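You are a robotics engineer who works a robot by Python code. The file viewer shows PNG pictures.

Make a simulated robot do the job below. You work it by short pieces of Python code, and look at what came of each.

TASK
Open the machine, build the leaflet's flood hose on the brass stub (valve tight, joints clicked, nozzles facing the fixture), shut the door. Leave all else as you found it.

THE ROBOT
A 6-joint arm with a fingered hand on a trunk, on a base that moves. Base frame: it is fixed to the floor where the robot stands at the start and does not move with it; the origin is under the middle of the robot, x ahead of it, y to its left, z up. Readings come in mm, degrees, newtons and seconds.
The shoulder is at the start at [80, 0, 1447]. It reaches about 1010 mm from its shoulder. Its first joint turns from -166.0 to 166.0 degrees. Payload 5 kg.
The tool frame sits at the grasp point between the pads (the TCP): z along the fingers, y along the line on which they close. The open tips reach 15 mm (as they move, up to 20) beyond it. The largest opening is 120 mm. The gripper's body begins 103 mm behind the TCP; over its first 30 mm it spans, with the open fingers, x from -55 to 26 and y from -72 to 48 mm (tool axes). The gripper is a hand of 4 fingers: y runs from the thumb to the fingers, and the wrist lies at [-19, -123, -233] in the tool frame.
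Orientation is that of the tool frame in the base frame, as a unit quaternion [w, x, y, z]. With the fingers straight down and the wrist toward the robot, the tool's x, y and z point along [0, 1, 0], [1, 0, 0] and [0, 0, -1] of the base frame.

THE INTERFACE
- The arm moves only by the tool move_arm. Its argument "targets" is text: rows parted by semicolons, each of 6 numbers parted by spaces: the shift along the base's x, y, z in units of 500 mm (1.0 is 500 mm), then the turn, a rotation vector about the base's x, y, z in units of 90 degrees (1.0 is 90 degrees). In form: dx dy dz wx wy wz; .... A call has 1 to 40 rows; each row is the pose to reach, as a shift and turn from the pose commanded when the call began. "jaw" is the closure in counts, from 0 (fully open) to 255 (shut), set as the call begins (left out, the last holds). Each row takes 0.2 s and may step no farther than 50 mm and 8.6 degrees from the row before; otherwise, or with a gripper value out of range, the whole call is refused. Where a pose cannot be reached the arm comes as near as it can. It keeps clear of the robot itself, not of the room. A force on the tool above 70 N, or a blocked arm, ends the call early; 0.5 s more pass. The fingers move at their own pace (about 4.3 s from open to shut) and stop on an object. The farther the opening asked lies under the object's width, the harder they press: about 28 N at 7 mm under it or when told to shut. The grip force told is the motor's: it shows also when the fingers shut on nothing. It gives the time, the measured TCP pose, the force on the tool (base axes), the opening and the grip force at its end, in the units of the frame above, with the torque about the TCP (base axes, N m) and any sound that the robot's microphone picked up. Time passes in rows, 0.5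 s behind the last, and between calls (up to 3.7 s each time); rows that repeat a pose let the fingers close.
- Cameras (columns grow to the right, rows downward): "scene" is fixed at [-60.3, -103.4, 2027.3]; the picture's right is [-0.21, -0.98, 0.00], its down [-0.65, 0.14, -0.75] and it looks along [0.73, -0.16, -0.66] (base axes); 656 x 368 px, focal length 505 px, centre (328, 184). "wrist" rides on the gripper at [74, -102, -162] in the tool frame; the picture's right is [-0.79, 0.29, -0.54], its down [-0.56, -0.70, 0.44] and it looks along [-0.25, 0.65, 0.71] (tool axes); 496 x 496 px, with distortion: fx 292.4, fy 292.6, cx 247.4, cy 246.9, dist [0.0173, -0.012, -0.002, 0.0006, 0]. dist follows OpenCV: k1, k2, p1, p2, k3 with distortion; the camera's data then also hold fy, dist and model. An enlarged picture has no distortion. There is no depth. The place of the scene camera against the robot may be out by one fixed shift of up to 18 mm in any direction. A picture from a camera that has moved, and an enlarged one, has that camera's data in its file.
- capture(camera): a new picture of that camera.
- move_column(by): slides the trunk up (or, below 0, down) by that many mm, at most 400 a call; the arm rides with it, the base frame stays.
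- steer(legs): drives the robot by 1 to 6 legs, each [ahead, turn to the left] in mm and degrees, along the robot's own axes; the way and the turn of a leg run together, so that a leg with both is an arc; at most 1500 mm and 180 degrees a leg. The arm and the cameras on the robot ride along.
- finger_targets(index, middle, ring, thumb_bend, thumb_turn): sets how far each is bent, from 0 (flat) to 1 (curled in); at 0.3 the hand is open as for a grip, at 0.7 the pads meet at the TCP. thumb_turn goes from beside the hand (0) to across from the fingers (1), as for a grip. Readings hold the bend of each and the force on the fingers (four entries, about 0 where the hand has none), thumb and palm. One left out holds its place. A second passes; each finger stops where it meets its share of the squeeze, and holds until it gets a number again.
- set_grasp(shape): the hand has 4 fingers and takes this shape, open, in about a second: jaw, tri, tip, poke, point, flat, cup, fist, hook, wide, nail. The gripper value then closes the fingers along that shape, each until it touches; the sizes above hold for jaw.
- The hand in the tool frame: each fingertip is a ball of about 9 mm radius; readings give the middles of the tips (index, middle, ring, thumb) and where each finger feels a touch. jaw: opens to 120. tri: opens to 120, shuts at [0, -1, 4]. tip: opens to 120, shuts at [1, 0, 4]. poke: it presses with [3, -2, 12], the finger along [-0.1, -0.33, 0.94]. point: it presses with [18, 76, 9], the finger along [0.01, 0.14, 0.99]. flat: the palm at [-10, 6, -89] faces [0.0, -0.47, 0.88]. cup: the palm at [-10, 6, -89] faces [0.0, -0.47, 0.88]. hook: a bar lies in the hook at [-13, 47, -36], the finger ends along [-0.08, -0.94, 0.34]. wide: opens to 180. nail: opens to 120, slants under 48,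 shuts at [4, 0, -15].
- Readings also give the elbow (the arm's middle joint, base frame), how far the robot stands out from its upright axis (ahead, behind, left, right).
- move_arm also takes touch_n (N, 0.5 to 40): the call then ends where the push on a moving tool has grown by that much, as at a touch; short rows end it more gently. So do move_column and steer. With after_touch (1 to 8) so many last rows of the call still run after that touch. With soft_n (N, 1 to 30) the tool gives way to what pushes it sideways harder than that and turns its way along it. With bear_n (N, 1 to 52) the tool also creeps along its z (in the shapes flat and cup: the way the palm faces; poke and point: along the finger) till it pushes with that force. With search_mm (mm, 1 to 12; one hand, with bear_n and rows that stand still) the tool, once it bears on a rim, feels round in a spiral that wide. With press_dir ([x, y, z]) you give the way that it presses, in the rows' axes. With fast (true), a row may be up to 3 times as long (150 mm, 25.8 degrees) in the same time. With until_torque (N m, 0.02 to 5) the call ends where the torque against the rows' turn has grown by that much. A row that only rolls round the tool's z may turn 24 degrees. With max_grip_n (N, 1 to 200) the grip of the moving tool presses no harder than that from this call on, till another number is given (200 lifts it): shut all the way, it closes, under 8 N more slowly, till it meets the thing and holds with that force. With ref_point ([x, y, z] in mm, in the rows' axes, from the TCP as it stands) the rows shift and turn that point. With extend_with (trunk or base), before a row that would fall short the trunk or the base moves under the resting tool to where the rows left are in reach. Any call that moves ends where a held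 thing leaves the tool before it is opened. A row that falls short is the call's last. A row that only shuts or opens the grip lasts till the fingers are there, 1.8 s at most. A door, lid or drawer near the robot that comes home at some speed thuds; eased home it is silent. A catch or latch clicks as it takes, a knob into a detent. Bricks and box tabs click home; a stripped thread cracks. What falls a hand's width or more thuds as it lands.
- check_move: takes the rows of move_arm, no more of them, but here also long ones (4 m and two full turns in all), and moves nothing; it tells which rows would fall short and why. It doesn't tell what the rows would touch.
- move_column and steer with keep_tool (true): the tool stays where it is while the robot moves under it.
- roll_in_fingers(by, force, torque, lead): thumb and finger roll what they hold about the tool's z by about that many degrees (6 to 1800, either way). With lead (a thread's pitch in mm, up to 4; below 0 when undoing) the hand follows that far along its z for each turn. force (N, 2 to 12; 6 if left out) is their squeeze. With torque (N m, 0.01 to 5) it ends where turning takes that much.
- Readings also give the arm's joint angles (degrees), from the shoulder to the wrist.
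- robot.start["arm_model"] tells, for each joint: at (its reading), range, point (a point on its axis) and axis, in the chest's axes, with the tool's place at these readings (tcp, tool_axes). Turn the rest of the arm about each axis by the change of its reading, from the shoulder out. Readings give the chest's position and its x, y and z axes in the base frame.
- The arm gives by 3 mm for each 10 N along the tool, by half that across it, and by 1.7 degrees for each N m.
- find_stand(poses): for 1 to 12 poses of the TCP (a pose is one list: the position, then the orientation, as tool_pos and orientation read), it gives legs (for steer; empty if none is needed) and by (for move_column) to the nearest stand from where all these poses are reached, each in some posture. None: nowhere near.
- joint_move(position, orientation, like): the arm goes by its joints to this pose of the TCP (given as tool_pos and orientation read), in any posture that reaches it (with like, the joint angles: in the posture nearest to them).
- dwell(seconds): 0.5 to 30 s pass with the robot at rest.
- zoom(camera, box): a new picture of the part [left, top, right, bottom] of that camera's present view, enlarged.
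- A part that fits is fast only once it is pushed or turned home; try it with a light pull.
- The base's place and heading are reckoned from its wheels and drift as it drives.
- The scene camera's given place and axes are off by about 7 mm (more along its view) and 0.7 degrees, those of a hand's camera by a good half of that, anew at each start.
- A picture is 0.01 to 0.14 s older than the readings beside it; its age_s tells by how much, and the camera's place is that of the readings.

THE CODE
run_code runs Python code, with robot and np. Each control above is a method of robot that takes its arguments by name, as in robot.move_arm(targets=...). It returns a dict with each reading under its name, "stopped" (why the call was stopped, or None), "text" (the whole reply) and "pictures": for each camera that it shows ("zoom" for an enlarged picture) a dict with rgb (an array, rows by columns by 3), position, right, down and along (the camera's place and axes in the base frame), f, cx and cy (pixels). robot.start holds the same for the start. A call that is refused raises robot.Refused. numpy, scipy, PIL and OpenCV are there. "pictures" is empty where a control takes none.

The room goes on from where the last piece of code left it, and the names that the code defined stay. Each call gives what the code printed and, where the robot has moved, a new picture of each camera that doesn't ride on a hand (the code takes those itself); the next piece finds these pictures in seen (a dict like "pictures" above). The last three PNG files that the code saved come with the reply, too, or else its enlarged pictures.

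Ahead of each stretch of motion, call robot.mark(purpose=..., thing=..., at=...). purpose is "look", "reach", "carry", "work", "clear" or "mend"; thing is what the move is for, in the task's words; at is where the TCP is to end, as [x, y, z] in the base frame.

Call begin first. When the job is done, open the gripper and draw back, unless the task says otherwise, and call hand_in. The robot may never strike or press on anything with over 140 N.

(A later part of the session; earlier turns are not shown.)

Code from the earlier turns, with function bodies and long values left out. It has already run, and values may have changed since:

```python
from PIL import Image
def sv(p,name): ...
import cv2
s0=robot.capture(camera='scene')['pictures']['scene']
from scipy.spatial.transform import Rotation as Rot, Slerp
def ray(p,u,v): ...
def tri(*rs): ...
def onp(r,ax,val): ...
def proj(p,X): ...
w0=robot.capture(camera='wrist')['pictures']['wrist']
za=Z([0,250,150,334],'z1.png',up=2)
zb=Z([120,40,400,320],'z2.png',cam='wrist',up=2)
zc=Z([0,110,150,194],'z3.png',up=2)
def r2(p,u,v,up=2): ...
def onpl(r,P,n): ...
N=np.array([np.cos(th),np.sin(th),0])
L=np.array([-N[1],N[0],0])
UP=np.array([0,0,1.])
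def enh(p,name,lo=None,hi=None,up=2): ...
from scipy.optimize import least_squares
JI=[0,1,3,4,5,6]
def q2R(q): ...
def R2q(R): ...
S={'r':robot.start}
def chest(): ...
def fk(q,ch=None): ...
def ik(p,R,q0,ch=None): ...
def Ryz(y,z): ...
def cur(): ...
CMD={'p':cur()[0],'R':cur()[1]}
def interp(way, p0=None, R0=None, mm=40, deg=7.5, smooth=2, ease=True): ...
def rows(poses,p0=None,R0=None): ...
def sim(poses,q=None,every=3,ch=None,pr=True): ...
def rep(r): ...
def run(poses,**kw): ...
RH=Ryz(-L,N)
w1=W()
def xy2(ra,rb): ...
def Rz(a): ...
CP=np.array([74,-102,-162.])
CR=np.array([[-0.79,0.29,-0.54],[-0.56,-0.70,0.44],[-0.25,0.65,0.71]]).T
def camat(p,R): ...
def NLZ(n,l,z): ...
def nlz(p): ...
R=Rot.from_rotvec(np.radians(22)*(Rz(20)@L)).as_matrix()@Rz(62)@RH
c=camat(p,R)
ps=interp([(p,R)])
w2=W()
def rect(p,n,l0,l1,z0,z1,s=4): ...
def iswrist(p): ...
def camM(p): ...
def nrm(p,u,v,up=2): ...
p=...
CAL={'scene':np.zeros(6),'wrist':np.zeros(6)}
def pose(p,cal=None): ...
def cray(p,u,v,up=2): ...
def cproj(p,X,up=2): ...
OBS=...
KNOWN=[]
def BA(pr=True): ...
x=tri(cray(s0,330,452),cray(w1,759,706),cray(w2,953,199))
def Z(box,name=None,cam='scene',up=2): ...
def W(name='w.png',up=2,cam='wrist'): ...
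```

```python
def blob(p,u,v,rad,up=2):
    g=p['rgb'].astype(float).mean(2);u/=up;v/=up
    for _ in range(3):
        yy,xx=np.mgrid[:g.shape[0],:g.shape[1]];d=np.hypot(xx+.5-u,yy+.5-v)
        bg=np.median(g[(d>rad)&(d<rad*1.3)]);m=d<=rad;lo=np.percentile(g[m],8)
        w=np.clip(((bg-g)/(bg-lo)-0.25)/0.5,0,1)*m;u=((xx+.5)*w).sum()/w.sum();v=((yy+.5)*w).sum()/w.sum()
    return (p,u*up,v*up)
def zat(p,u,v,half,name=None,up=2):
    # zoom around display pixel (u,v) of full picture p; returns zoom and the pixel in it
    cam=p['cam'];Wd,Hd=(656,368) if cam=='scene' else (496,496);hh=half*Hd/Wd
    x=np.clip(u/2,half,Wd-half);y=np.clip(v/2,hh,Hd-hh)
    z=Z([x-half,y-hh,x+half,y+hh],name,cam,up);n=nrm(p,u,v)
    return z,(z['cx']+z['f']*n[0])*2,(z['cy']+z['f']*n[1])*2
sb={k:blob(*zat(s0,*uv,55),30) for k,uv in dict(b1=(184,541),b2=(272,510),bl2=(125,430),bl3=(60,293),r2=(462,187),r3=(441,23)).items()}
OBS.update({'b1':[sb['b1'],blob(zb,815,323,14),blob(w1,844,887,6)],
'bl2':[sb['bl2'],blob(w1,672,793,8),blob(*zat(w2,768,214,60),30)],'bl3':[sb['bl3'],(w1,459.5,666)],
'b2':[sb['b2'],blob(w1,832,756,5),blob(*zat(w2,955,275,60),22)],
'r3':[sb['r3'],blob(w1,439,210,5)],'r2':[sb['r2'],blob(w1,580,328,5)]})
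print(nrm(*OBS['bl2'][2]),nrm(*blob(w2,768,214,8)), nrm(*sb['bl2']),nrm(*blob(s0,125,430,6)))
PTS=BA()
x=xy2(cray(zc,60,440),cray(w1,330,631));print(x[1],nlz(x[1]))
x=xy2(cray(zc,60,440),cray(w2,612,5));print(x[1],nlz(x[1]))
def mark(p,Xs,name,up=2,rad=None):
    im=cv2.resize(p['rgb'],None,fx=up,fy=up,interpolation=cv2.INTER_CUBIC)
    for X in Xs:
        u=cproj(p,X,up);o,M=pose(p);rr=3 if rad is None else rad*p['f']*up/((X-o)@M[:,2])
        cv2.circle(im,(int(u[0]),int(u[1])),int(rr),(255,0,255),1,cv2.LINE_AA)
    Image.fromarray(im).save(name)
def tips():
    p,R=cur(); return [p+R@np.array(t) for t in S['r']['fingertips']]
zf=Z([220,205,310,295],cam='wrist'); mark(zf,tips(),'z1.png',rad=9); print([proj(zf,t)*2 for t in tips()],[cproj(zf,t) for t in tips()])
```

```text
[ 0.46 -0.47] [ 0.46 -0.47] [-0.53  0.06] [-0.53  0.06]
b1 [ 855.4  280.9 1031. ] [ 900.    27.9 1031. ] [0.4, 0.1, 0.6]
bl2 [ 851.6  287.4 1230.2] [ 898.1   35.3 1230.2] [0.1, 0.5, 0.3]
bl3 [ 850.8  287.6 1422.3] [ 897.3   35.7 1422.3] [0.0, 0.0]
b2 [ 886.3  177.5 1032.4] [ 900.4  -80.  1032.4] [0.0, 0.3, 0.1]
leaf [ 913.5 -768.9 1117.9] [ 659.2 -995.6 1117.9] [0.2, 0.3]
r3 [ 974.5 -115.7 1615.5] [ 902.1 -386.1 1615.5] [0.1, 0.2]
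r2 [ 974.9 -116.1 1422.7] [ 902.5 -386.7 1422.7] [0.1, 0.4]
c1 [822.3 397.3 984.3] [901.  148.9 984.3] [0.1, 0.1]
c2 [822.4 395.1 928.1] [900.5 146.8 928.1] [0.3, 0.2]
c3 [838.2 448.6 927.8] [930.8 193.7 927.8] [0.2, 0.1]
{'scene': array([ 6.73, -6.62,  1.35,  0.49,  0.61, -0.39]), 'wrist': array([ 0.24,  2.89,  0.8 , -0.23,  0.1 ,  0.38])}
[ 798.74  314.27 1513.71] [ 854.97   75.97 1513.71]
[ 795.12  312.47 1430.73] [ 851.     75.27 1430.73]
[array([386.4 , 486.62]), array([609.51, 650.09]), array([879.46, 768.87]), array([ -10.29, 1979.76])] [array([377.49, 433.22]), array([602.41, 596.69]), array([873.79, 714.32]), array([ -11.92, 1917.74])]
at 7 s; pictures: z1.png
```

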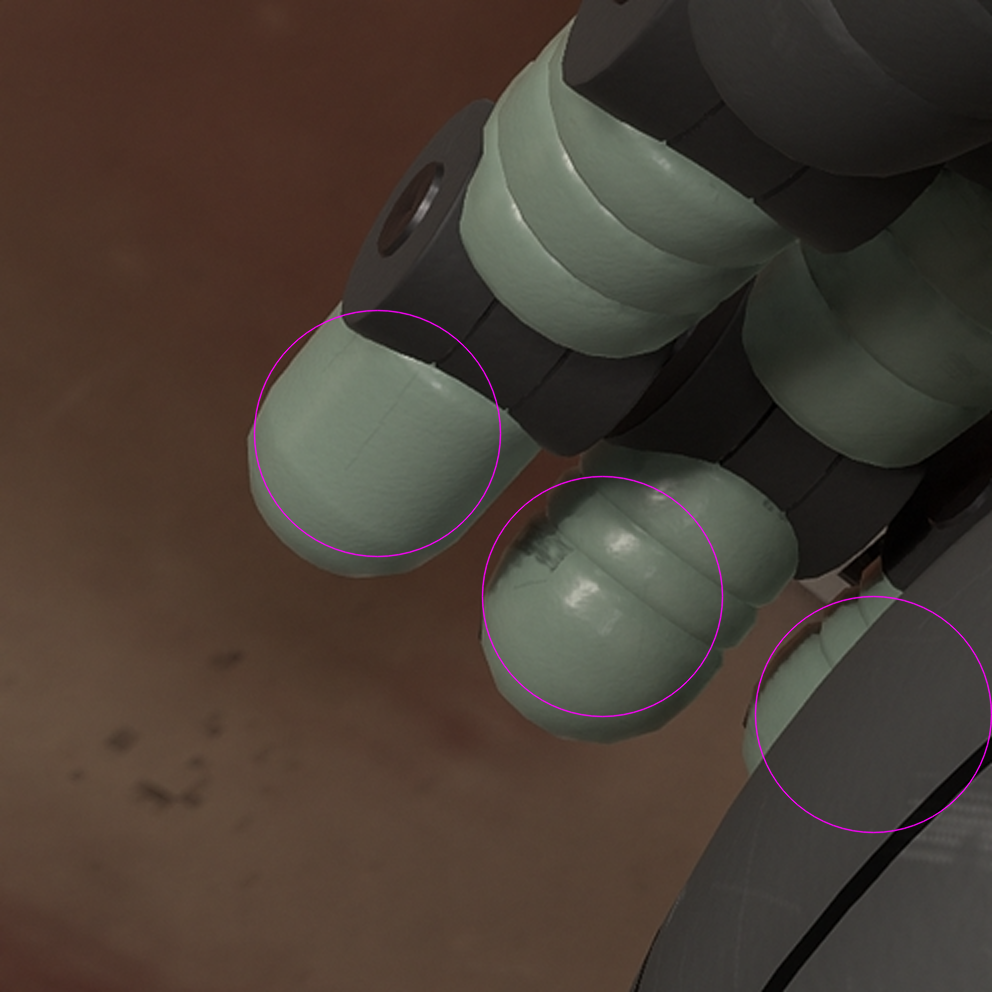

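```python
tp=tips(); KNOWN+= [((zf,369,454),tp[0],0.6),((zf,600,622),tp[1],0.6)]
PTS=BA()
x1=xy2(cray(zc,60,440),cray(w1,330,631))[1];x2=xy2(cray(zc,60,440),cray(w2,612,5))[1];print(nlz(x1),nlz(x2))
A=np.array([PTS[k][:2] for k in ('b1','bl2','bl3','b2','r2','r3','c1','c2')]);v=np.linalg.svd(A-A.mean(0))[2][1];print('yaw',np.degrees(np.arctan(v[1]/v[0])))
th=np.arctan(v[1]/v[0]);N=np.array([np.cos(th),np.sin(th),0]); L=np.array([-N[1],N[0],0]);RH=Ryz(-L,N)
H=(x1+x2)/2;H[2]=1525;print(H,nlz(H),nlz(PTS['bl3']))
robot.mark(purpose='reach',thing='door handle',at=H.tolist())
ps=interp([(H-85*N,RH),(H,RH)]);sim(ps)
r=run(ps,jaw=110);w3=W();mark(w3,[H+UP*k for k in (-40,0,40,80)],'w.png')
```

```text
b1 [ 855.   281.3 1032.3] [ 899.6   28.5 1032.3] [0.3, 0.3, 1.3]
bl2 [ 849.7  286.9 1232. ] [ 896.1   35.3 1232. ] [0.1, 0.4, 0.3]
bl3 [ 848.6  286.7 1423.7] [ 895.    35.5 1423.7] [0.0, 0.0]
b2 [ 884.5  177.7 1034.7] [ 898.7  -79.2 1034.7] [0.1, 0.3, 0.2]
leaf [ 912.7 -766.5 1117.1] [ 659.1 -993.  1117.1] [0.3, 0.5]
r3 [ 972.4 -115.4 1615.2] [ 900.3 -385.3 1615.2] [0.0, 0.1]
r2 [ 973.  -115.5 1423. ] [ 900.8 -385.6 1423. ] [0.1, 0.4]
c1 [821.5 397.3 986.3] [900.2 149.2 986.3] [0.2, 0.1]
c2 [821.5 395.2 930.6] [899.6 147.2 930.6] [0.5, 0.3]
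c3 [836.7 448.2 930.8] [929.2 193.7 930.8] [0.3, 0.2]
known wrist [0.23 0.09]
known wrist [-0.18 -0.33]
{'scene': array([ 6.75, -5.62,  3.36,  0.5 ,  0.55, -0.3 ]), 'wrist': array([ 0.66,  0.93,  0.91, -0.32,  0.1 ,  0.49])}
[ 852.26   75.48 1514.75] [ 848.97   74.89 1431.41]
yaw 16.610472943617772
[ 794.78  312.29 1525.  ] [ 850.88   72.06 1525.  ] [ 895.11   32.17 1423.72]
0 [ 535.  428. 1410.] q [ -40.   39.  133.   -2. -103.   92.] dq3 el [ 297.  185. 1153.] wr [ 364.  241. 1483.] 
3 [ 597.  380. 1449.] q [-43.  41. 130. -26. -95.  92.] dq8 el [ 295.  203. 1164.] wr [ 362.  266. 1493.] 
6 [ 662.  328. 1492.] q [-44.  44. 120. -48. -85. 100.] dq7 el [ 306.  217. 1183.] wr [ 399.  305. 1500.] 
9 [ 740.  300. 1523.] q [-41.  51. 101. -64. -77. 115.] dq6 el [ 337.  225. 1220.] wr [ 481.  351. 1503.] 
11 [ 795.  312. 1525.] q [-38.  56.  90. -64. -73. 121.] dq6 el [ 360.  223. 1248.] wr [ 536.  364. 1506.] 
t 9.8 stop None pos [792.8, 313.5, 1524.4] F [-0.5, -0.7, -0.4] T [-0.02, 0.0, 0.02] w 67.1 gf 0.1 ff [0.0, 0.1, 0.1, 0.0, 0.1, 0.0] q [-38.8, 55.1, 0.0, 89.9, -64.0, -72.8, 120.9]
   > joints allow a turn about the tool's z of: [70.0, -80.0]
at 10 s; pictures: scene, w.png
```

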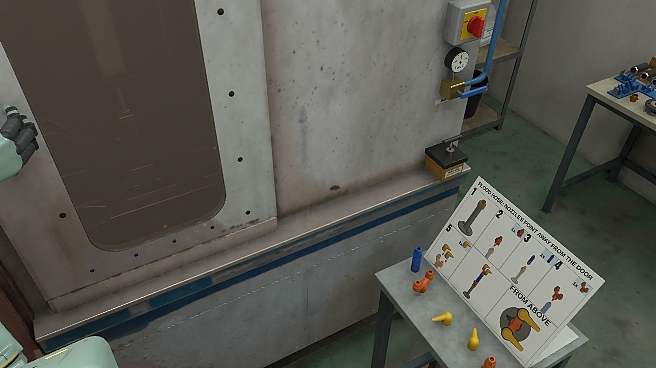

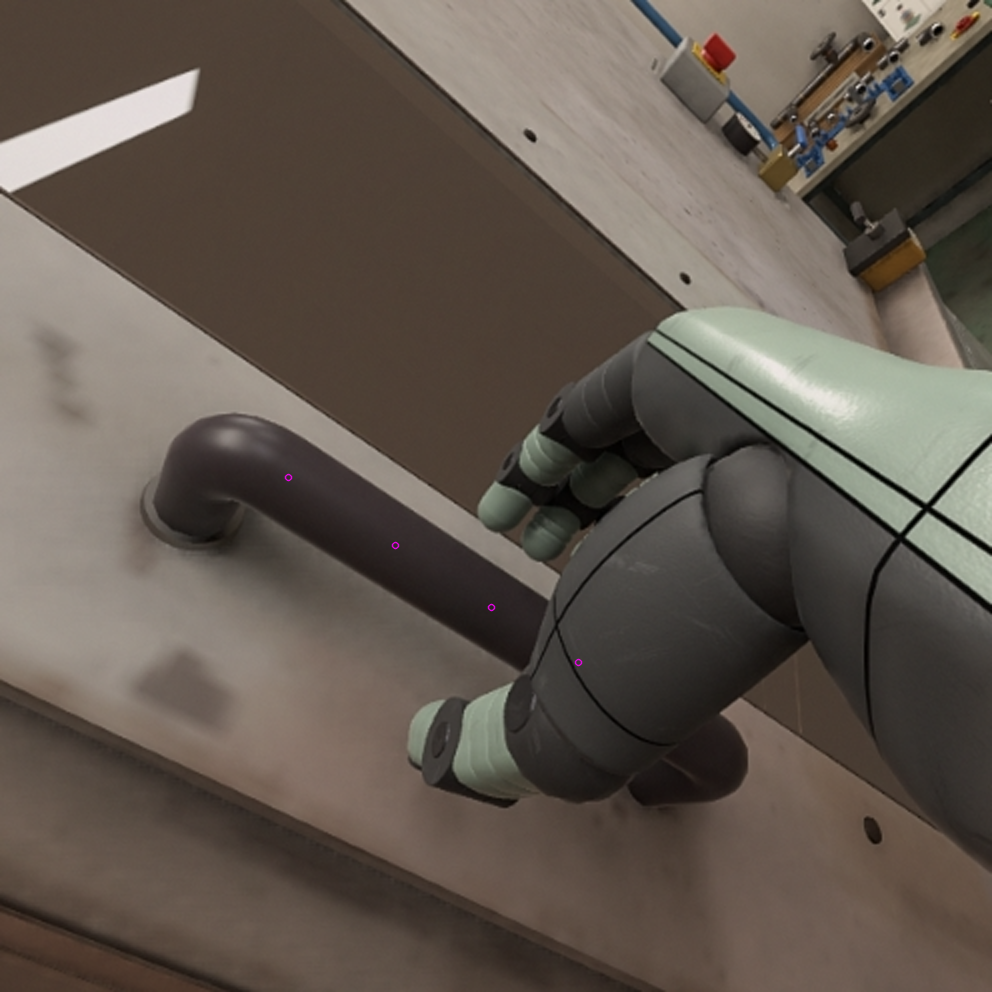

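```python
OBS['r3'].append(blob(*zat(w3,530,135,60),28));OBS['r2'].append(blob(*zat(w3,685,278,60),24));OBS['bl2'].append(blob(*zat(w3,872,830,60),45))
print(nlz(xy2(cray(w3,395,546),cray(w1,330,631))[0]))
HG=H+9*N
r=run([(H+5*N,RH),(HG,RH)]+[(HG,RH)]*7,jaw=255); print(r['fingertips'])
robot.mark(purpose='work',thing='machine door',at=(HG-540*L).tolist())
r=run(interp([(HG-25*L,RH)],mm=6),touch_n=38); print(r['fingertips'])
```

```text
[ 846.93   74.68 1565.89]
t 12.1 stop None pos [802.3, 316.7, 1523.6] F [1.2, -0.8, 1.0] T [0.01, -0.01, -0.03] w 17.7 gf 5.4 ff [0.5, 0.9, 0.3, 0.1, 1.0, 0.0] q [-38.3, 55.9, 0.0, 87.8, -63.9, -72.0, 121.9]
   > mean force: [0.14, -0.81, 0.17]
   > touch: [[7.6, 13.1, 0.9], [-14.1, 13.4, 0.5], -, [-0.2, -11.3, -1.5]]
   > joints allow a turn about the tool's z of: [70.0, -80.0]
[[8.2, 19.6, 5.3], [-14.0, 20.2, 5.3], [-34.8, 22.3, 0.8], [0.0, -19.8, 4.0]]
t 13.8 stop None pos [815.0, 303.6, 1521.3] F [4.4, 19.0, 1.8] T [0.0, 0.02, -0.18] w 13.7 gf 27.8 ff [10.0, 2.6, 0.7, 0.1, 27.4, 0.0] q [-36.3, 55.6, 0.0, 88.6, -61.6, -71.0, 120.9]
   > touch: [[8.3, 9.4, -6.0], [-12.4, 7.3, -2.7], [-36.4, 9.2, -5.8], [1.4, -13.0, -8.8]]
   > joints allow a turn about the tool's z of: [70.0, -80.0]
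[[6.5, 9.9, 2.6], [-13.0, 10.2, 2.2], [-36.4, 14.9, -1.2], [1.6, -16.4, 2.5]]
at 14 s; pictures: scene, 048_zoom.png, 049_zoom.png, 050_zoom.png
```

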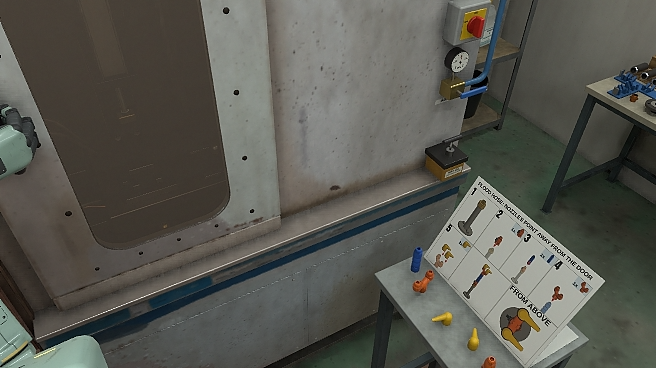

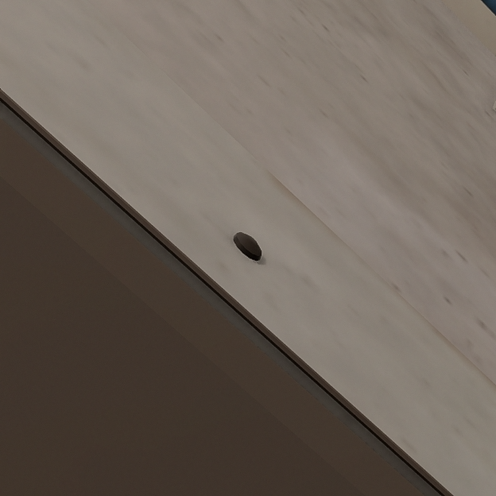

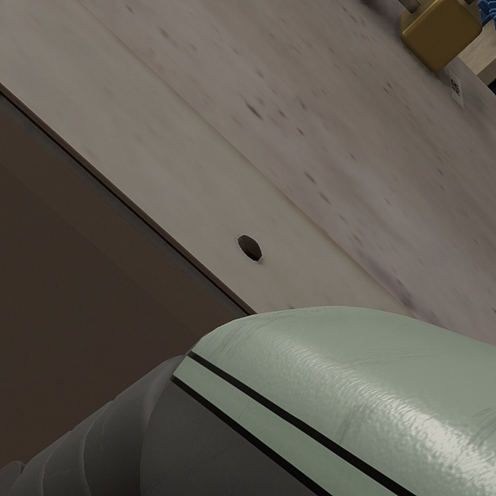

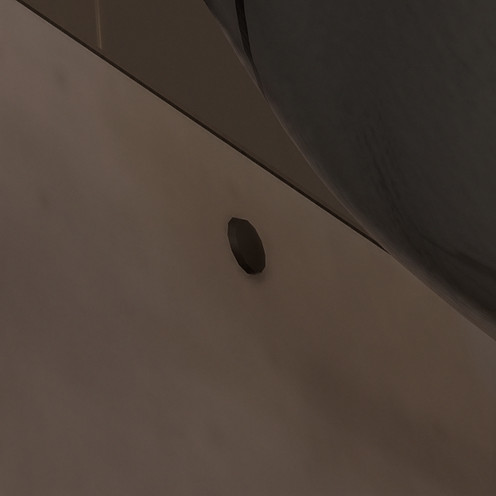

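```python
r=run(interp([(HG-430*L,RH)],mm=20)); print(r['fingertips'],nlz(cur()[0]),nlz(CMD['p']))
```

```text
t 18.7 stop None pos [933.2, -80.7, 1522.3] F [7.5, 21.1, 0.8] T [0.0, 0.04, -0.2] w 13.7 gf 27.9 ff [10.0, 2.2, 0.2, 0.0, 27.8, 0.1] q [3.6, 56.0, 0.0, 87.3, -20.2, -55.0, 101.9]
   > touch: [[7.8, 7.8, -5.6], [-12.8, 5.8, -4.1], -, [0.8, -15.9, -9.2]]
   > joints allow a turn about the tool's z of: [100.0, -50.0]
[[7.0, 9.5, 2.3], [-13.0, 10.2, 2.0], [-35.3, 14.1, -2.3], [1.2, -17.0, 2.7]] [ 871.19 -344.1  1522.3 ] [ 859.88 -357.94 1525.  ]
at 19 s; pictures: scene
```

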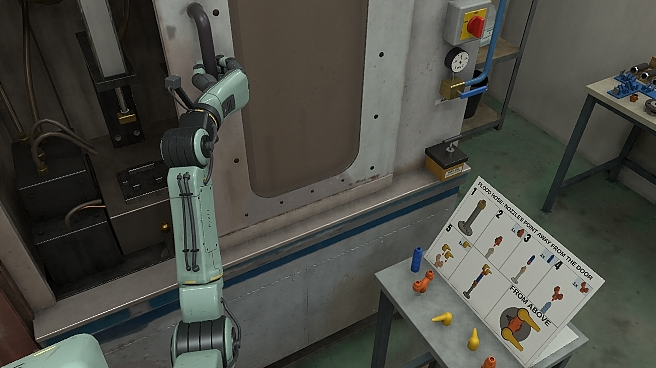

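```python
s1=seen['scene'];s1['cam']='scene'
e=nlz(onpl(cray(s1,393*2,176*2),899*N,N));ob=nlz(onpl(cray(s1,425*2,150*2),929*N,N));sw=nlz(onpl(cray(s1,443*2,38*2),929*N,N));print(e,ob,sw)
d=min(110,e[1]-ob[1]-15);print(d)
r=run(interp([(CMD['p']-d*L,RH)],mm=5,ease=False),touch_n=9); print(r['fingertips'],nlz(cur()[0]),nlz(CMD['p']))
```

```text
[ 899.   -885.88  979.07] [  929.   -1031.49  1012.05] [  929.   -1027.1   1408.58]
110
t 19.9 stop stopped in row 3: the force on the tool changed by as much as was asked; the commanded pose now lies on the row's line, as far along as the tool got pos [935.5, -77.6, 1523.1] F [3.2, 16.0, -0.9] T [-0.01, 0.01, -0.11] w 13.6 gf 28.0 ff [9.4, 1.3, 0.4, 0.0, 23.4, 0.0] q [3.3, 56.3, 0.0, 86.6, -20.3, -54.6, 102.4]
   > touch: [[7.6, 11.1, -9.4], [-13.3, 6.7, -6.2], [-36.6, 10.4, -7.2], [1.4, -11.0, -12.2]]
   > joints allow a turn about the tool's z of: [100.0, -50.0]
   > stopped in row 3: the force on the tool changed by as much as was asked; the commanded pose now lies on the row's line, as far along as the tool got
[[7.0, 9.5, 2.3], [-13.0, 10.2, 2.0], [-35.7, 15.2, -0.8], [0.5, -11.2, 0.4]] [ 874.28 -341.79 1523.1 ] [ 874.28 -341.79 1523.1 ]
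at 20 s; pictures: scene
```

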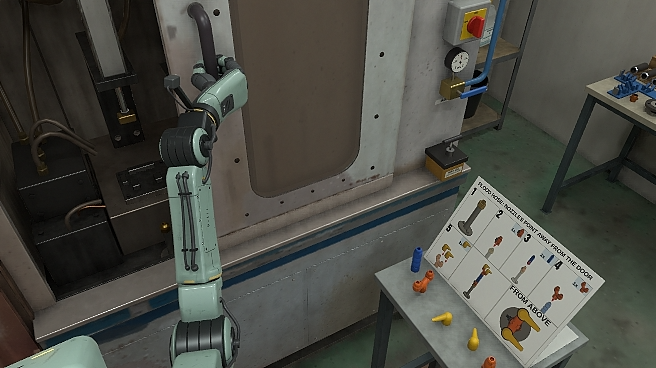

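```python
s2=seen['scene'];s2['cam']='scene'
for uv in [(376,113),(381,54),(372,170)]: print(blob(s1,uv[0]*2,uv[1]*2,5)[1:],blob(s2,uv[0]*2,uv[1]*2,5)[1:])
c=robot.check_move(targets='0 0 0 0 0 0');print(c)
import re,json
def cmdpos():
    t=robot.check_move(targets='0 0 0 0 0 0')['text'];return np.array(json.loads(t[t.index('[['):t.index(']]')+2]))
T=cmdpos();print([nlz(t-RH@np.array(f)) for t,f in zip(T,S['r']['fingertips'])])
print(np.degrees(Rot.from_matrix(cur()[1]@RH.T).as_rotvec()))
w4=W();a=Z([330,100,480,220],'z1.png')
```

```text
(np.float64(752.1546098607163), np.float64(233.53164007904)) (np.float64(753.0484227882152), np.float64(233.03297609233306))
(np.float64(763.0141776085773), np.float64(109.15274026882136)) (np.float64(763.8480760988618), np.float64(109.0235963617315))
(np.float64(744.4866012967517), np.float64(335.75243540196107)) (np.float64(745.1260959511379), np.float64(335.7404590680721))
{'stopped': None, 'text': 'every row is in reach\nfingertips at the last pose, as now bent (base frame): [[937.0, -98.0, 1530.0], [937.0, -99.0, 1510.0], [935.0, -104.0, 1487.0], [929.0, -78.0, 1524.0]]', 'every row is in reach': '', 'fingertips at the last pose, as now bent (base frame)': [[937.0, -98.0, 1530.0], [937.0, -99.0, 1510.0], [935.0, -104.0, 1487.0], [929.0, -78.0, 1524.0]], 'pictures': {}}
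[array([ 867.58, -352.26, 1523.  ]), array([ 867.6 , -352.52, 1523.  ]), array([ 867.05, -351.74, 1522.7 ]), array([ 867.54, -351.51, 1523.5 ])]
[0.   0.   0.64]
at 20 s; pictures: scene, w.png, z1.png
```

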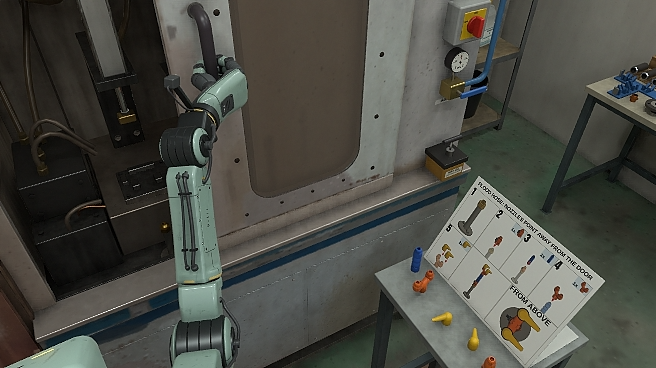

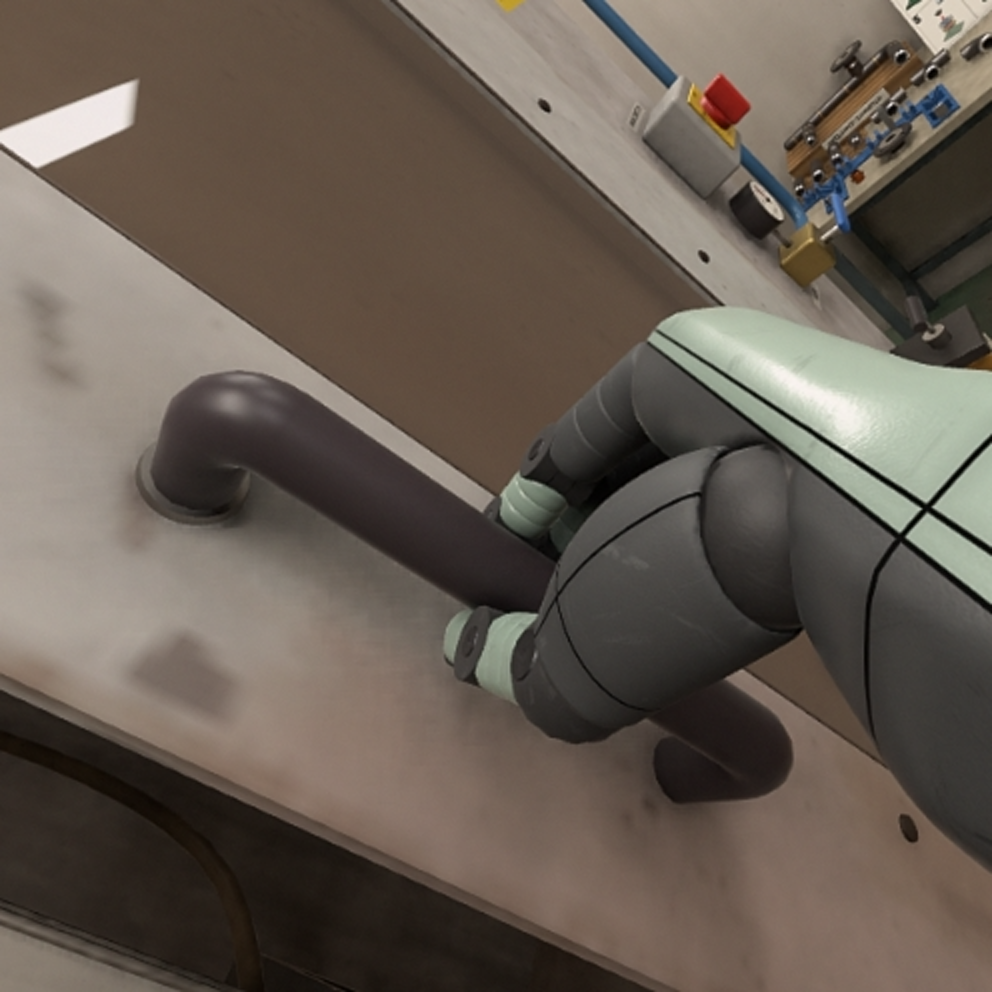

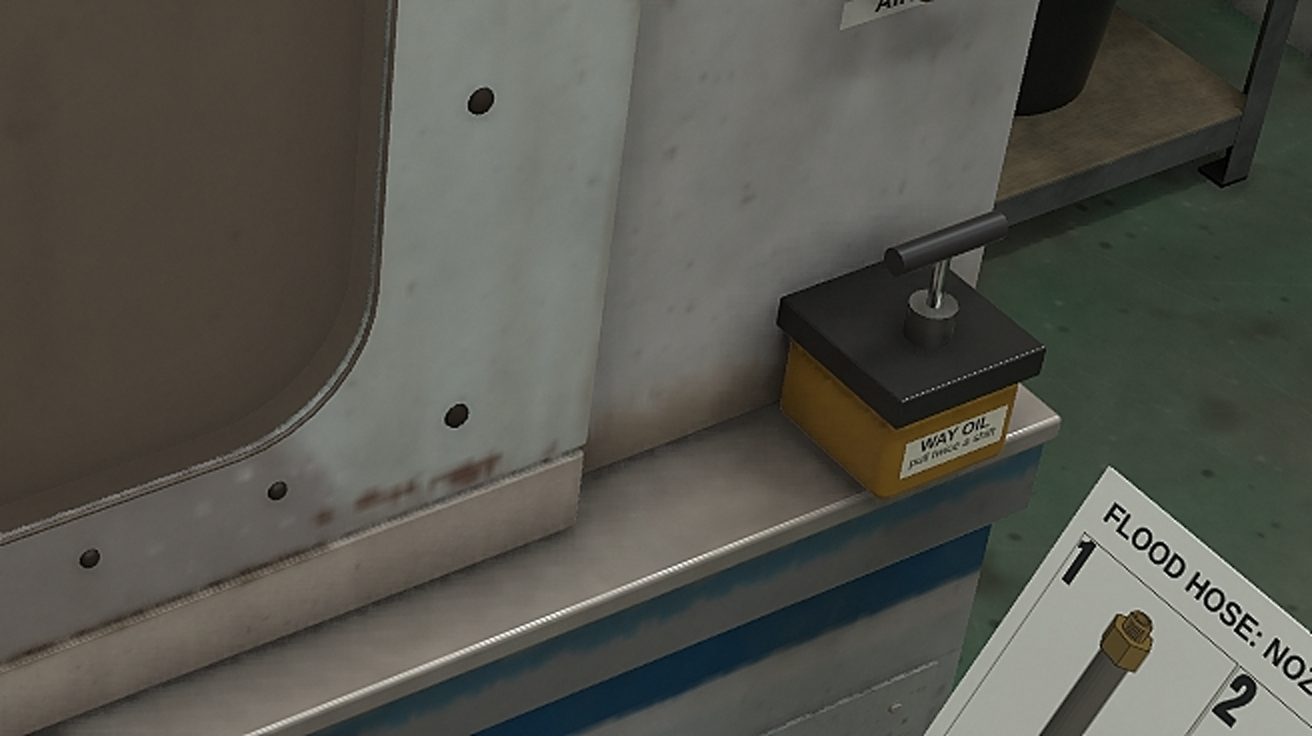

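```python
def resync(R=None):
    R=CMD['R'] if R is None else R
    T=cmdpos();CMD['p']=np.mean([t-R@np.array(f) for t,f in zip(T,S['r']['fingertips'])],0);CMD['R']=R
resync(RH)
r=run(interp([(NLZ(857,-380,1525),RH),(NLZ(857,-475,1525),RH)],mm=5,ease=False),touch_n=24); print(r['fingertips'],nlz(cur()[0]),nlz(CMD['p']))
```

```text
t 24.2 stop stopped in row 19: the force on the tool changed by as much as was asked; the commanded pose now lies on the row's line, as far along as the tool got pos [953.9, -133.1, 1525.0] F [1.0, 22.6, -0.2] T [-0.03, -0.01, -0.29] w 13.7 gf 28.1 ff [7.0, 0.1, 0.7, 0.1, 27.3, 0.1] q [9.1, 58.9, 0.0, 80.0, -14.1, -49.6, 99.6]
   > touch: [[7.9, 7.1, -9.3], -, [-36.2, 6.2, -7.9], [0.1, -15.4, -12.7]]
   > joints allow a turn about the tool's z of: [130.0, -40.0]
   > stopped in row 19: the force on the tool changed by as much as was asked; the commanded pose now lies on the row's line, as far along as the tool got
[[7.0, 5.4, 1.0], [-13.5, 8.0, 1.1], [-35.6, 8.8, -1.5], [-1.2, -16.0, 2.6]] [ 876.05 -400.23 1525.  ] [ 876.05 -400.23 1525.  ]
at 24 s; pictures: scene
```

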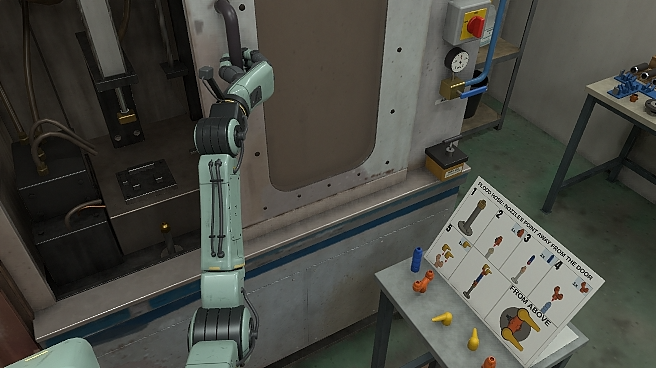

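```python
resync(RH);print(nlz(CMD['p']))
zs=Z([112,208,222,270],'z1.png')
zn=Z([415,306,525,368],'z2.png')
zi=Z([0,0,330,310],'z3.png')
zp=Z([375,238,485,300])
```

```text
[ 867.14 -418.33 1524.08]
at 24 s; pictures: scene, z1.png, z2.png, z3.png
```

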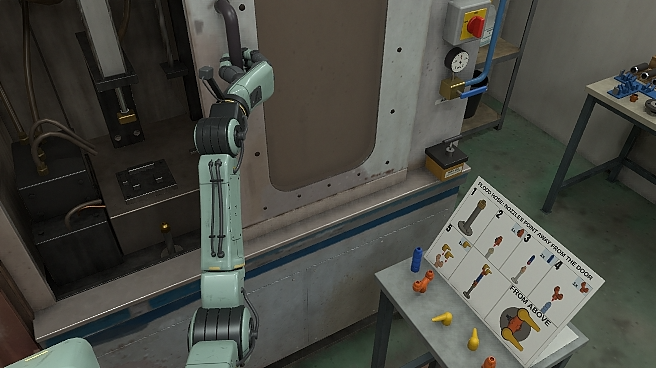

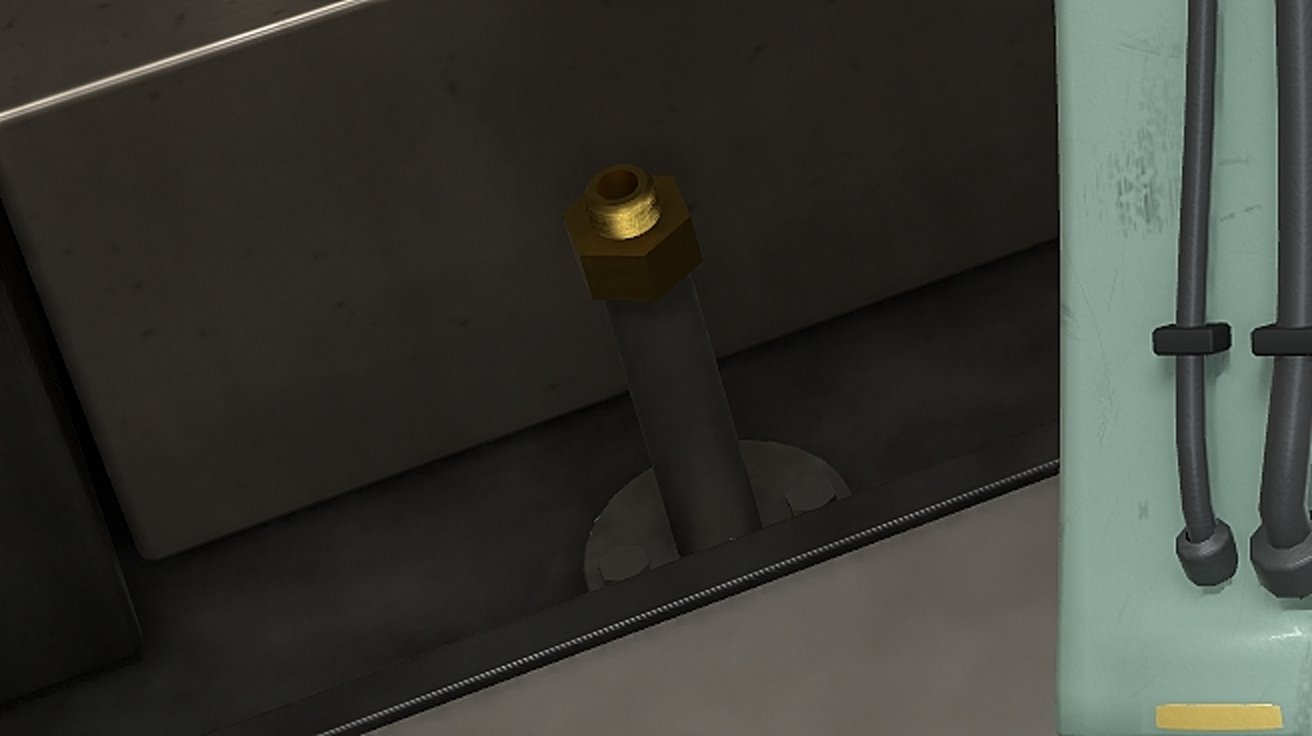

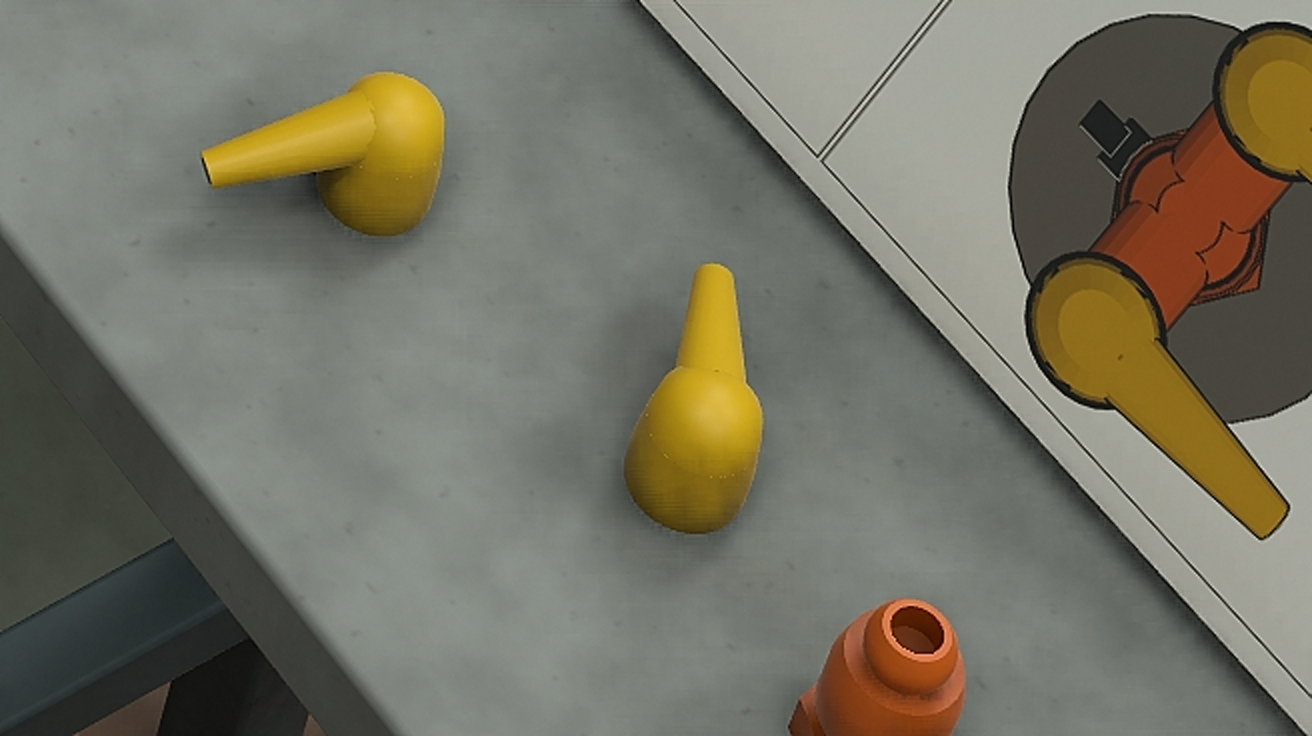

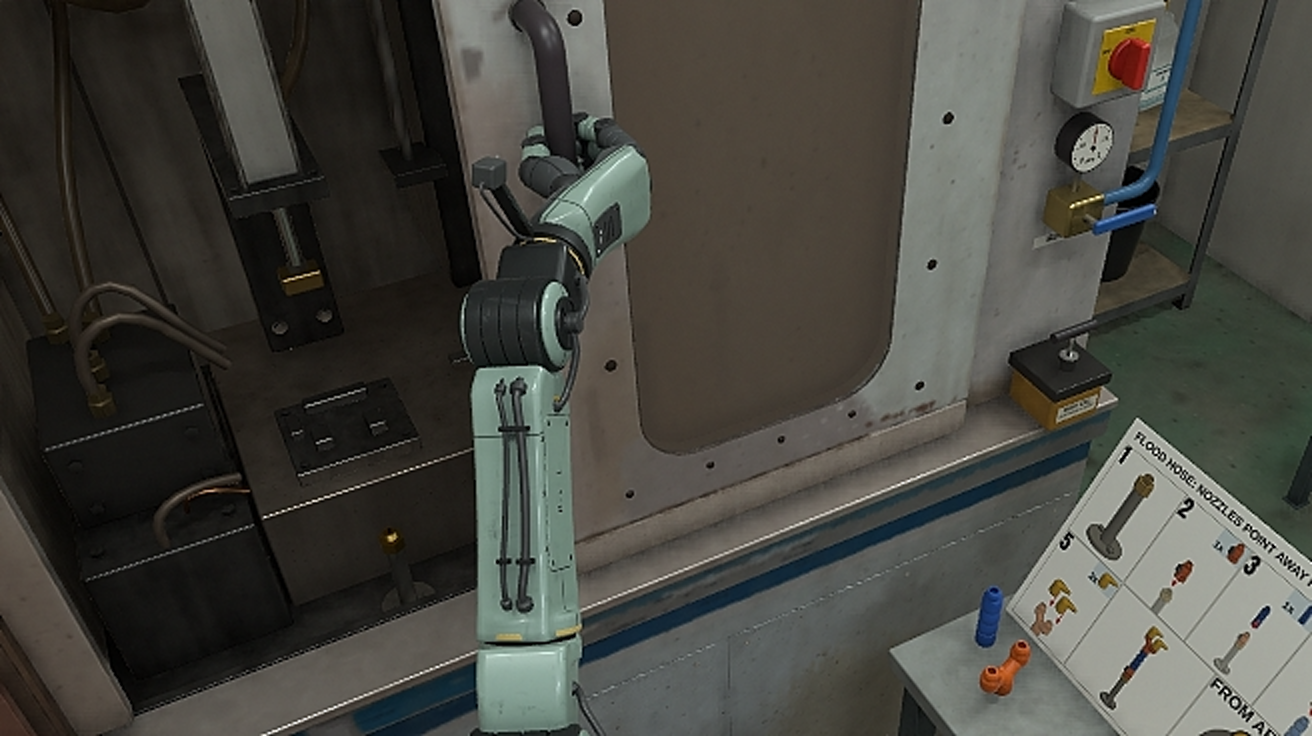

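```python
PTS=BA(False);print(CAL)
x=tri(cray(zs,626,222),cray(w1,759,706),cray(w2,953,199));print('stub glint',x,nlz(x[0]))
o,d=cray(zs,619,185);ST=onpl((o,d),x[0]+7*N,N);print('stub top',ST,nlz(ST),'mm/px',np.linalg.norm(ST-o)*(d@zs['along'])/zs['f']/2)
for uv in [(628,216),(717,535)]: print(nlz(onpl(cray(zs,*uv),ST,N)))
zb_=nlz(onpl(cray(zs,717,535),ST,N))[2];bl=onp(cray(zs,500,435),2,zb_-5);print('block foot',nlz(bl),'top',nlz(onpl(cray(zs,200,55),bl,N)))
TL=PTS['leaf'];TR=onp(cray(s0,1210,561),2,TL[2]);u=(TR-TL)/np.linalg.norm(TR-TL);print(TL,TR,np.linalg.norm(TR-TL),np.degrees(np.arctan2(u[1],u[0])))
BL=onpl(cray(s0,848,513),TL,u);BR=onpl(cray(s0,1054,735),TR,u);print(BL,BR,np.linalg.norm(BL-TL),[nlz(k) for k in (TL,TR,BL,BR)])
zt=(BL[2]+BR[2])/2
print('table',[nlz(onp(cray(s0,*uv),2,zt)) for uv in [(750,548),(1177,680),(878,735)]])
for nm,uv,h in [('n1',(395,120),28),('n1tip',(210,168),28),('n2',(710,415),28),('n2tip',(713,272),28),('valve',(917,628),50)]:
    X=onp(cray(zn,*uv),2,zt+h);print(nm,X,nlz(X),(X-zn['position'])@zn['along']/zn['f']/2)
Image.fromarray(cv2.resize(zp['rgb'],None,fx=2,fy=2,interpolation=cv2.INTER_CUBIC)).save('z1.png')
```

```text
{'scene': array([12.1 , -6.56, -0.19,  0.51,  0.44, -0.28]), 'wrist': array([ 0.78,  1.03,  0.69, -0.31,  0.05,  0.51])}
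stub glint (array([1021.56,  118.62,  989.58]), [0.5, 0.5, 1.0]) [1012.84 -178.36  989.58]
stub top [1028.67  119.28  994.55] [1019.84 -179.76  994.55] mm/px 0.24154642175311533
[1019.84 -179.75  983.87]
[1019.84 -178.8   868.1 ]
block foot [1085.02 -139.22  863.1 ] top [1085.02 -101.1  1018.61]
[ 915.21 -771.81 1115.28] [ 512.66 -894.38 1115.28] 420.7888619869156 -163.06572456721506
[ 871.5  -628.27  853.4 ] [ 468.56 -749.51  862.  ] 301.8145420688998 [array([  656.38, -1001.23,  1115.28]), array([  235.6 , -1003.61,  1115.28]), array([ 655.54, -851.18,  853.4 ]), array([ 234.75, -852.18,  862.  ])]
table [array([ 667.17, -680.37,  857.7 ]), array([  215.37, -1055.18,   857.7 ]), array([ 341.61, -660.65,  857.7 ])]
n1 [ 636.24 -603.96  885.7 ] [ 437.04 -760.63  885.7 ] 0.22454989931477223
n1tip [ 632.97 -558.67  885.7 ] [ 446.85 -716.3   885.7 ] 0.22296898328388903
n2 [ 552.39 -641.7   885.7 ] [ 345.9  -772.83  885.7 ] 0.21530178104539013
n2tip [ 585.1  -657.36  885.7 ] [ 372.76 -797.19  885.7 ] 0.21970130203756266
valve [ 486.25 -652.39  907.7 ] [ 279.46 -764.17  907.7 ] 0.20507091492040966
at 24 s; pictures: z1.png
```

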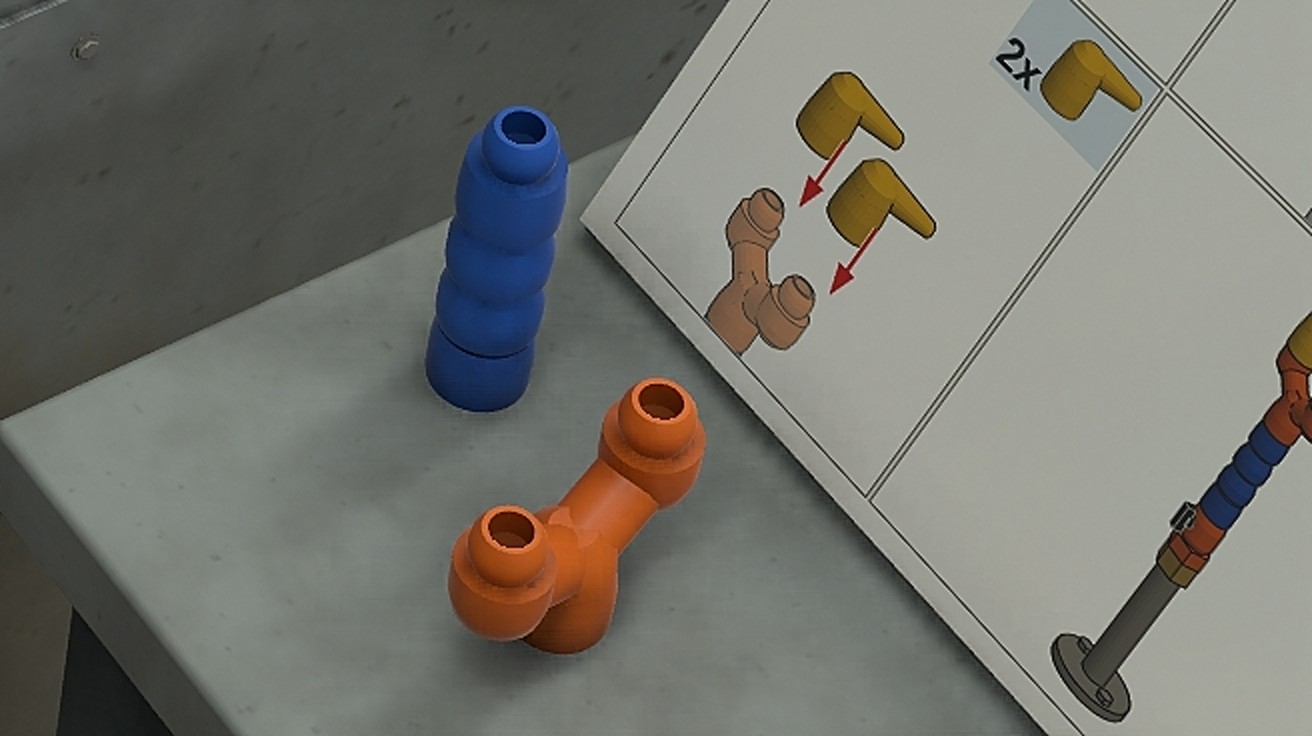

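```python
zt=857
b=onp(cray(zp,481,368),2,zt);t=onpl(cray(zp,523,125),b,np.array([.88,-.47,0]));print('blue',nlz(b),nlz(t))
yb=onp(cray(zp,565,610),2,zt);yt=onpl(cray(zp,586,461),yb,np.array([.88,-.47,0]));print('Y',nlz(yb),nlz(yt))
y1=onp(cray(zp,660,398),2,yt[2]);y2=onp(cray(zp,511,526),2,yt[2]);d=nlz(y1-y2);print(nlz(y1),nlz(y2),np.linalg.norm(d),np.degrees(np.arctan2(d[1],d[0])))
def RD(psi): a=np.radians(psi);return Ryz(np.cos(a)*N+np.sin(a)*L,-UP)
tests=[('st0',NLZ(1020,-180,1035),0),('st-90',NLZ(1020,-180,1035),-90),('top0',NLZ(1020,-180,1240),0),('top-90',NLZ(1020,-207,1250),-90),('valve',NLZ(279,-764,900),-90),('n1',NLZ(437,-760,875),-12),('n2',NLZ(346,-773,875),-132),('Y',yb+30*UP,np.degrees(np.arctan2(d[1],d[0]))+90),('Y2',yb+30*UP,np.degrees(np.arctan2(d[1],d[0]))-90),('blue',b+60*UP,-65)]
cp,cR=chest();print(cp,S['r']['robot x, y, heading'],S['r']['stands out'])
for dx,dy,dz in [(300,0,-60),(350,0,-100),(380,-40,-100)]:
    ch=(cp+[dx,dy,dz],cR);print(dx,dy,dz)
    for nm,p,psi in tests:
        v=p-ch[0];q,e=ik(p,RD(psi),[-np.degrees(np.arctan2(v[1],v[0]-80)),40,0,70,0,-70,20],ch);pts=fk(q,ch)[2]
        print('  ',nm,q[JI].round(0),'e%.0f'%e,'el',nlz(pts[3]).round(0),'wr',nlz(pts[5]).round(0))
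```

```text
blue [ 626.43 -796.39  857.  ] [ 627.13 -795.69  947.63]
Y [ 556.16 -769.81  857.  ] [ 557.87 -768.09  912.96]
[ 564.68 -795.03  912.96] [ 550.84 -741.13  912.96] 55.64429929945225 -75.60245373974671
[  -0.8    8.3 1449.9] [-0.8, 1.5, 0.5] [968.0, 296.0, 338.0, 338.0]
300 0 -60
   st0 [ -6.  34.  97.   7. -95.  -8.] e0 el [ 621. -150. 1072.] wr [ 897. -200. 1268.]
   st-90 [ -20.   47.   73.  -41. -116.   74.] e0 el [ 687.  -79. 1134.] wr [1001.  -57. 1268.]
   top0 [  -6.   55.   99.    7. -117.   -5.] e0 el [ 715. -167. 1185.] wr [ 897. -200. 1473.]
   top-90 [ -18.   65.   75.  -50. -128.   56.] e0 el [ 751.  -92. 1249.] wr [1001.  -84. 1483.]
   valve [ 85.  27.  84.   7. -75. -11.] e0 el [ 323. -317. 1043.] wr [ 259. -641. 1133.]
   n1 [ 78.  44.  49.  37. -89. -82.] e0 el [ 340. -413. 1125.] wr [ 313. -754. 1108.]
   n2 [ 69.  29.  77. -26. -80.  45.] e0 el [ 385. -333. 1051.] wr [ 414. -669. 1108.]
   Y [  67.   64.   12.   37.  -82. -105.] e15 el [ 407. -481. 1245.] wr [ 441. -800. 1125.]
   Y2 [ 47.  55.  31. -36. -94. 102.] e0 el [ 522. -419. 1184.] wr [ 670. -720. 1120.]
   blue [ 56.  39.  67.   5. -69.  -7.] e0 el [ 453. -372. 1094.] wr [ 557. -693. 1150.]
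350 0 -100
   st0 [  -6.   33.  110.    6. -105.   -6.] e0 el [ 661. -160. 1024.] wr [ 897. -200. 1268.]
   st-90 [ -22.   43.   87.  -46. -125.   66.] e0 el [ 719.  -86. 1076.] wr [1001.  -57. 1268.]
   top0 [  -6.   57.  108.    8. -127.   -3.] e0 el [ 770. -179. 1156.] wr [ 897. -200. 1473.]
   top-90 [ -19.   65.   85.  -58. -135.   45.] e0 el [ 798.  -96. 1208.] wr [1001.  -84. 1483.]
   valve [ 90.  28.  89.  10. -82. -15.] e0 el [ 349. -335. 1009.] wr [ 259. -641. 1133.]
   n1 [ 83.  43.  59.  37. -98. -80.] e0 el [ 366. -417. 1076.] wr [ 313. -754. 1108.]
   n2 [ 74.  28.  85. -24. -85.  38.] e0 el [ 413. -342. 1007.] wr [ 414. -669. 1108.]
   Y [  71.   58.   31.   36.  -96. -100.] e0 el [ 428. -480. 1165.] wr [ 442. -819. 1120.]
   Y2 [  51.   45.   56.  -38. -105.   90.] e0 el [ 537. -407. 1089.] wr [ 670. -720. 1120.]
   blue [ 60.  36.  79.   7. -79. -10.] e0 el [ 478. -379. 1041.] wr [ 557. -693. 1150.]
380 -40 -100
   st0 [ -12.   30.  114.    3. -107.   -3.] e0 el [ 668. -183. 1014.] wr [ 897. -200. 1268.]
   st-90 [ -27.   42.   90.  -48. -128.   68.] e0 el [ 727. -108. 1069.] wr [1001.  -57. 1268.]
   top0 [ -12.   56.  112.    4. -131.   -1.] e0 el [ 788. -192. 1149.] wr [ 897. -200. 1473.]
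   top-90 [ -24.   64.   89.  -63. -138.   44.] e0 el [ 810. -111. 1201.] wr [1001.  -84. 1483.]
   valve [ 93.  23.  98.  12. -86. -17.] e0 el [ 364. -349.  990.] wr [ 259. -641. 1133.]
   n1 [  85.   35.   72.   38. -104.  -78.] e0 el [ 378. -425. 1039.] wr [ 313. -754. 1108.]
   n2 [ 76.  22.  96. -23. -88.  35.] e0 el [ 424. -350.  984.] wr [ 414. -669. 1108.]
   Y [  73.   45.   56.   38. -107.  -94.] e0 el [ 436. -479. 1089.] wr [ 442. -819. 1120.]
   Y2 [  50.   37.   73.  -39. -111.   85.] e0 el [ 538. -414. 1044.] wr [ 670. -720. 1120.]
   blue [ 60.  29.  91.   7. -84. -10.] e0 el [ 484. -389. 1011.] wr [ 557. -693. 1150.]
at 24 s; pictures: none, as the robot has not moved
```

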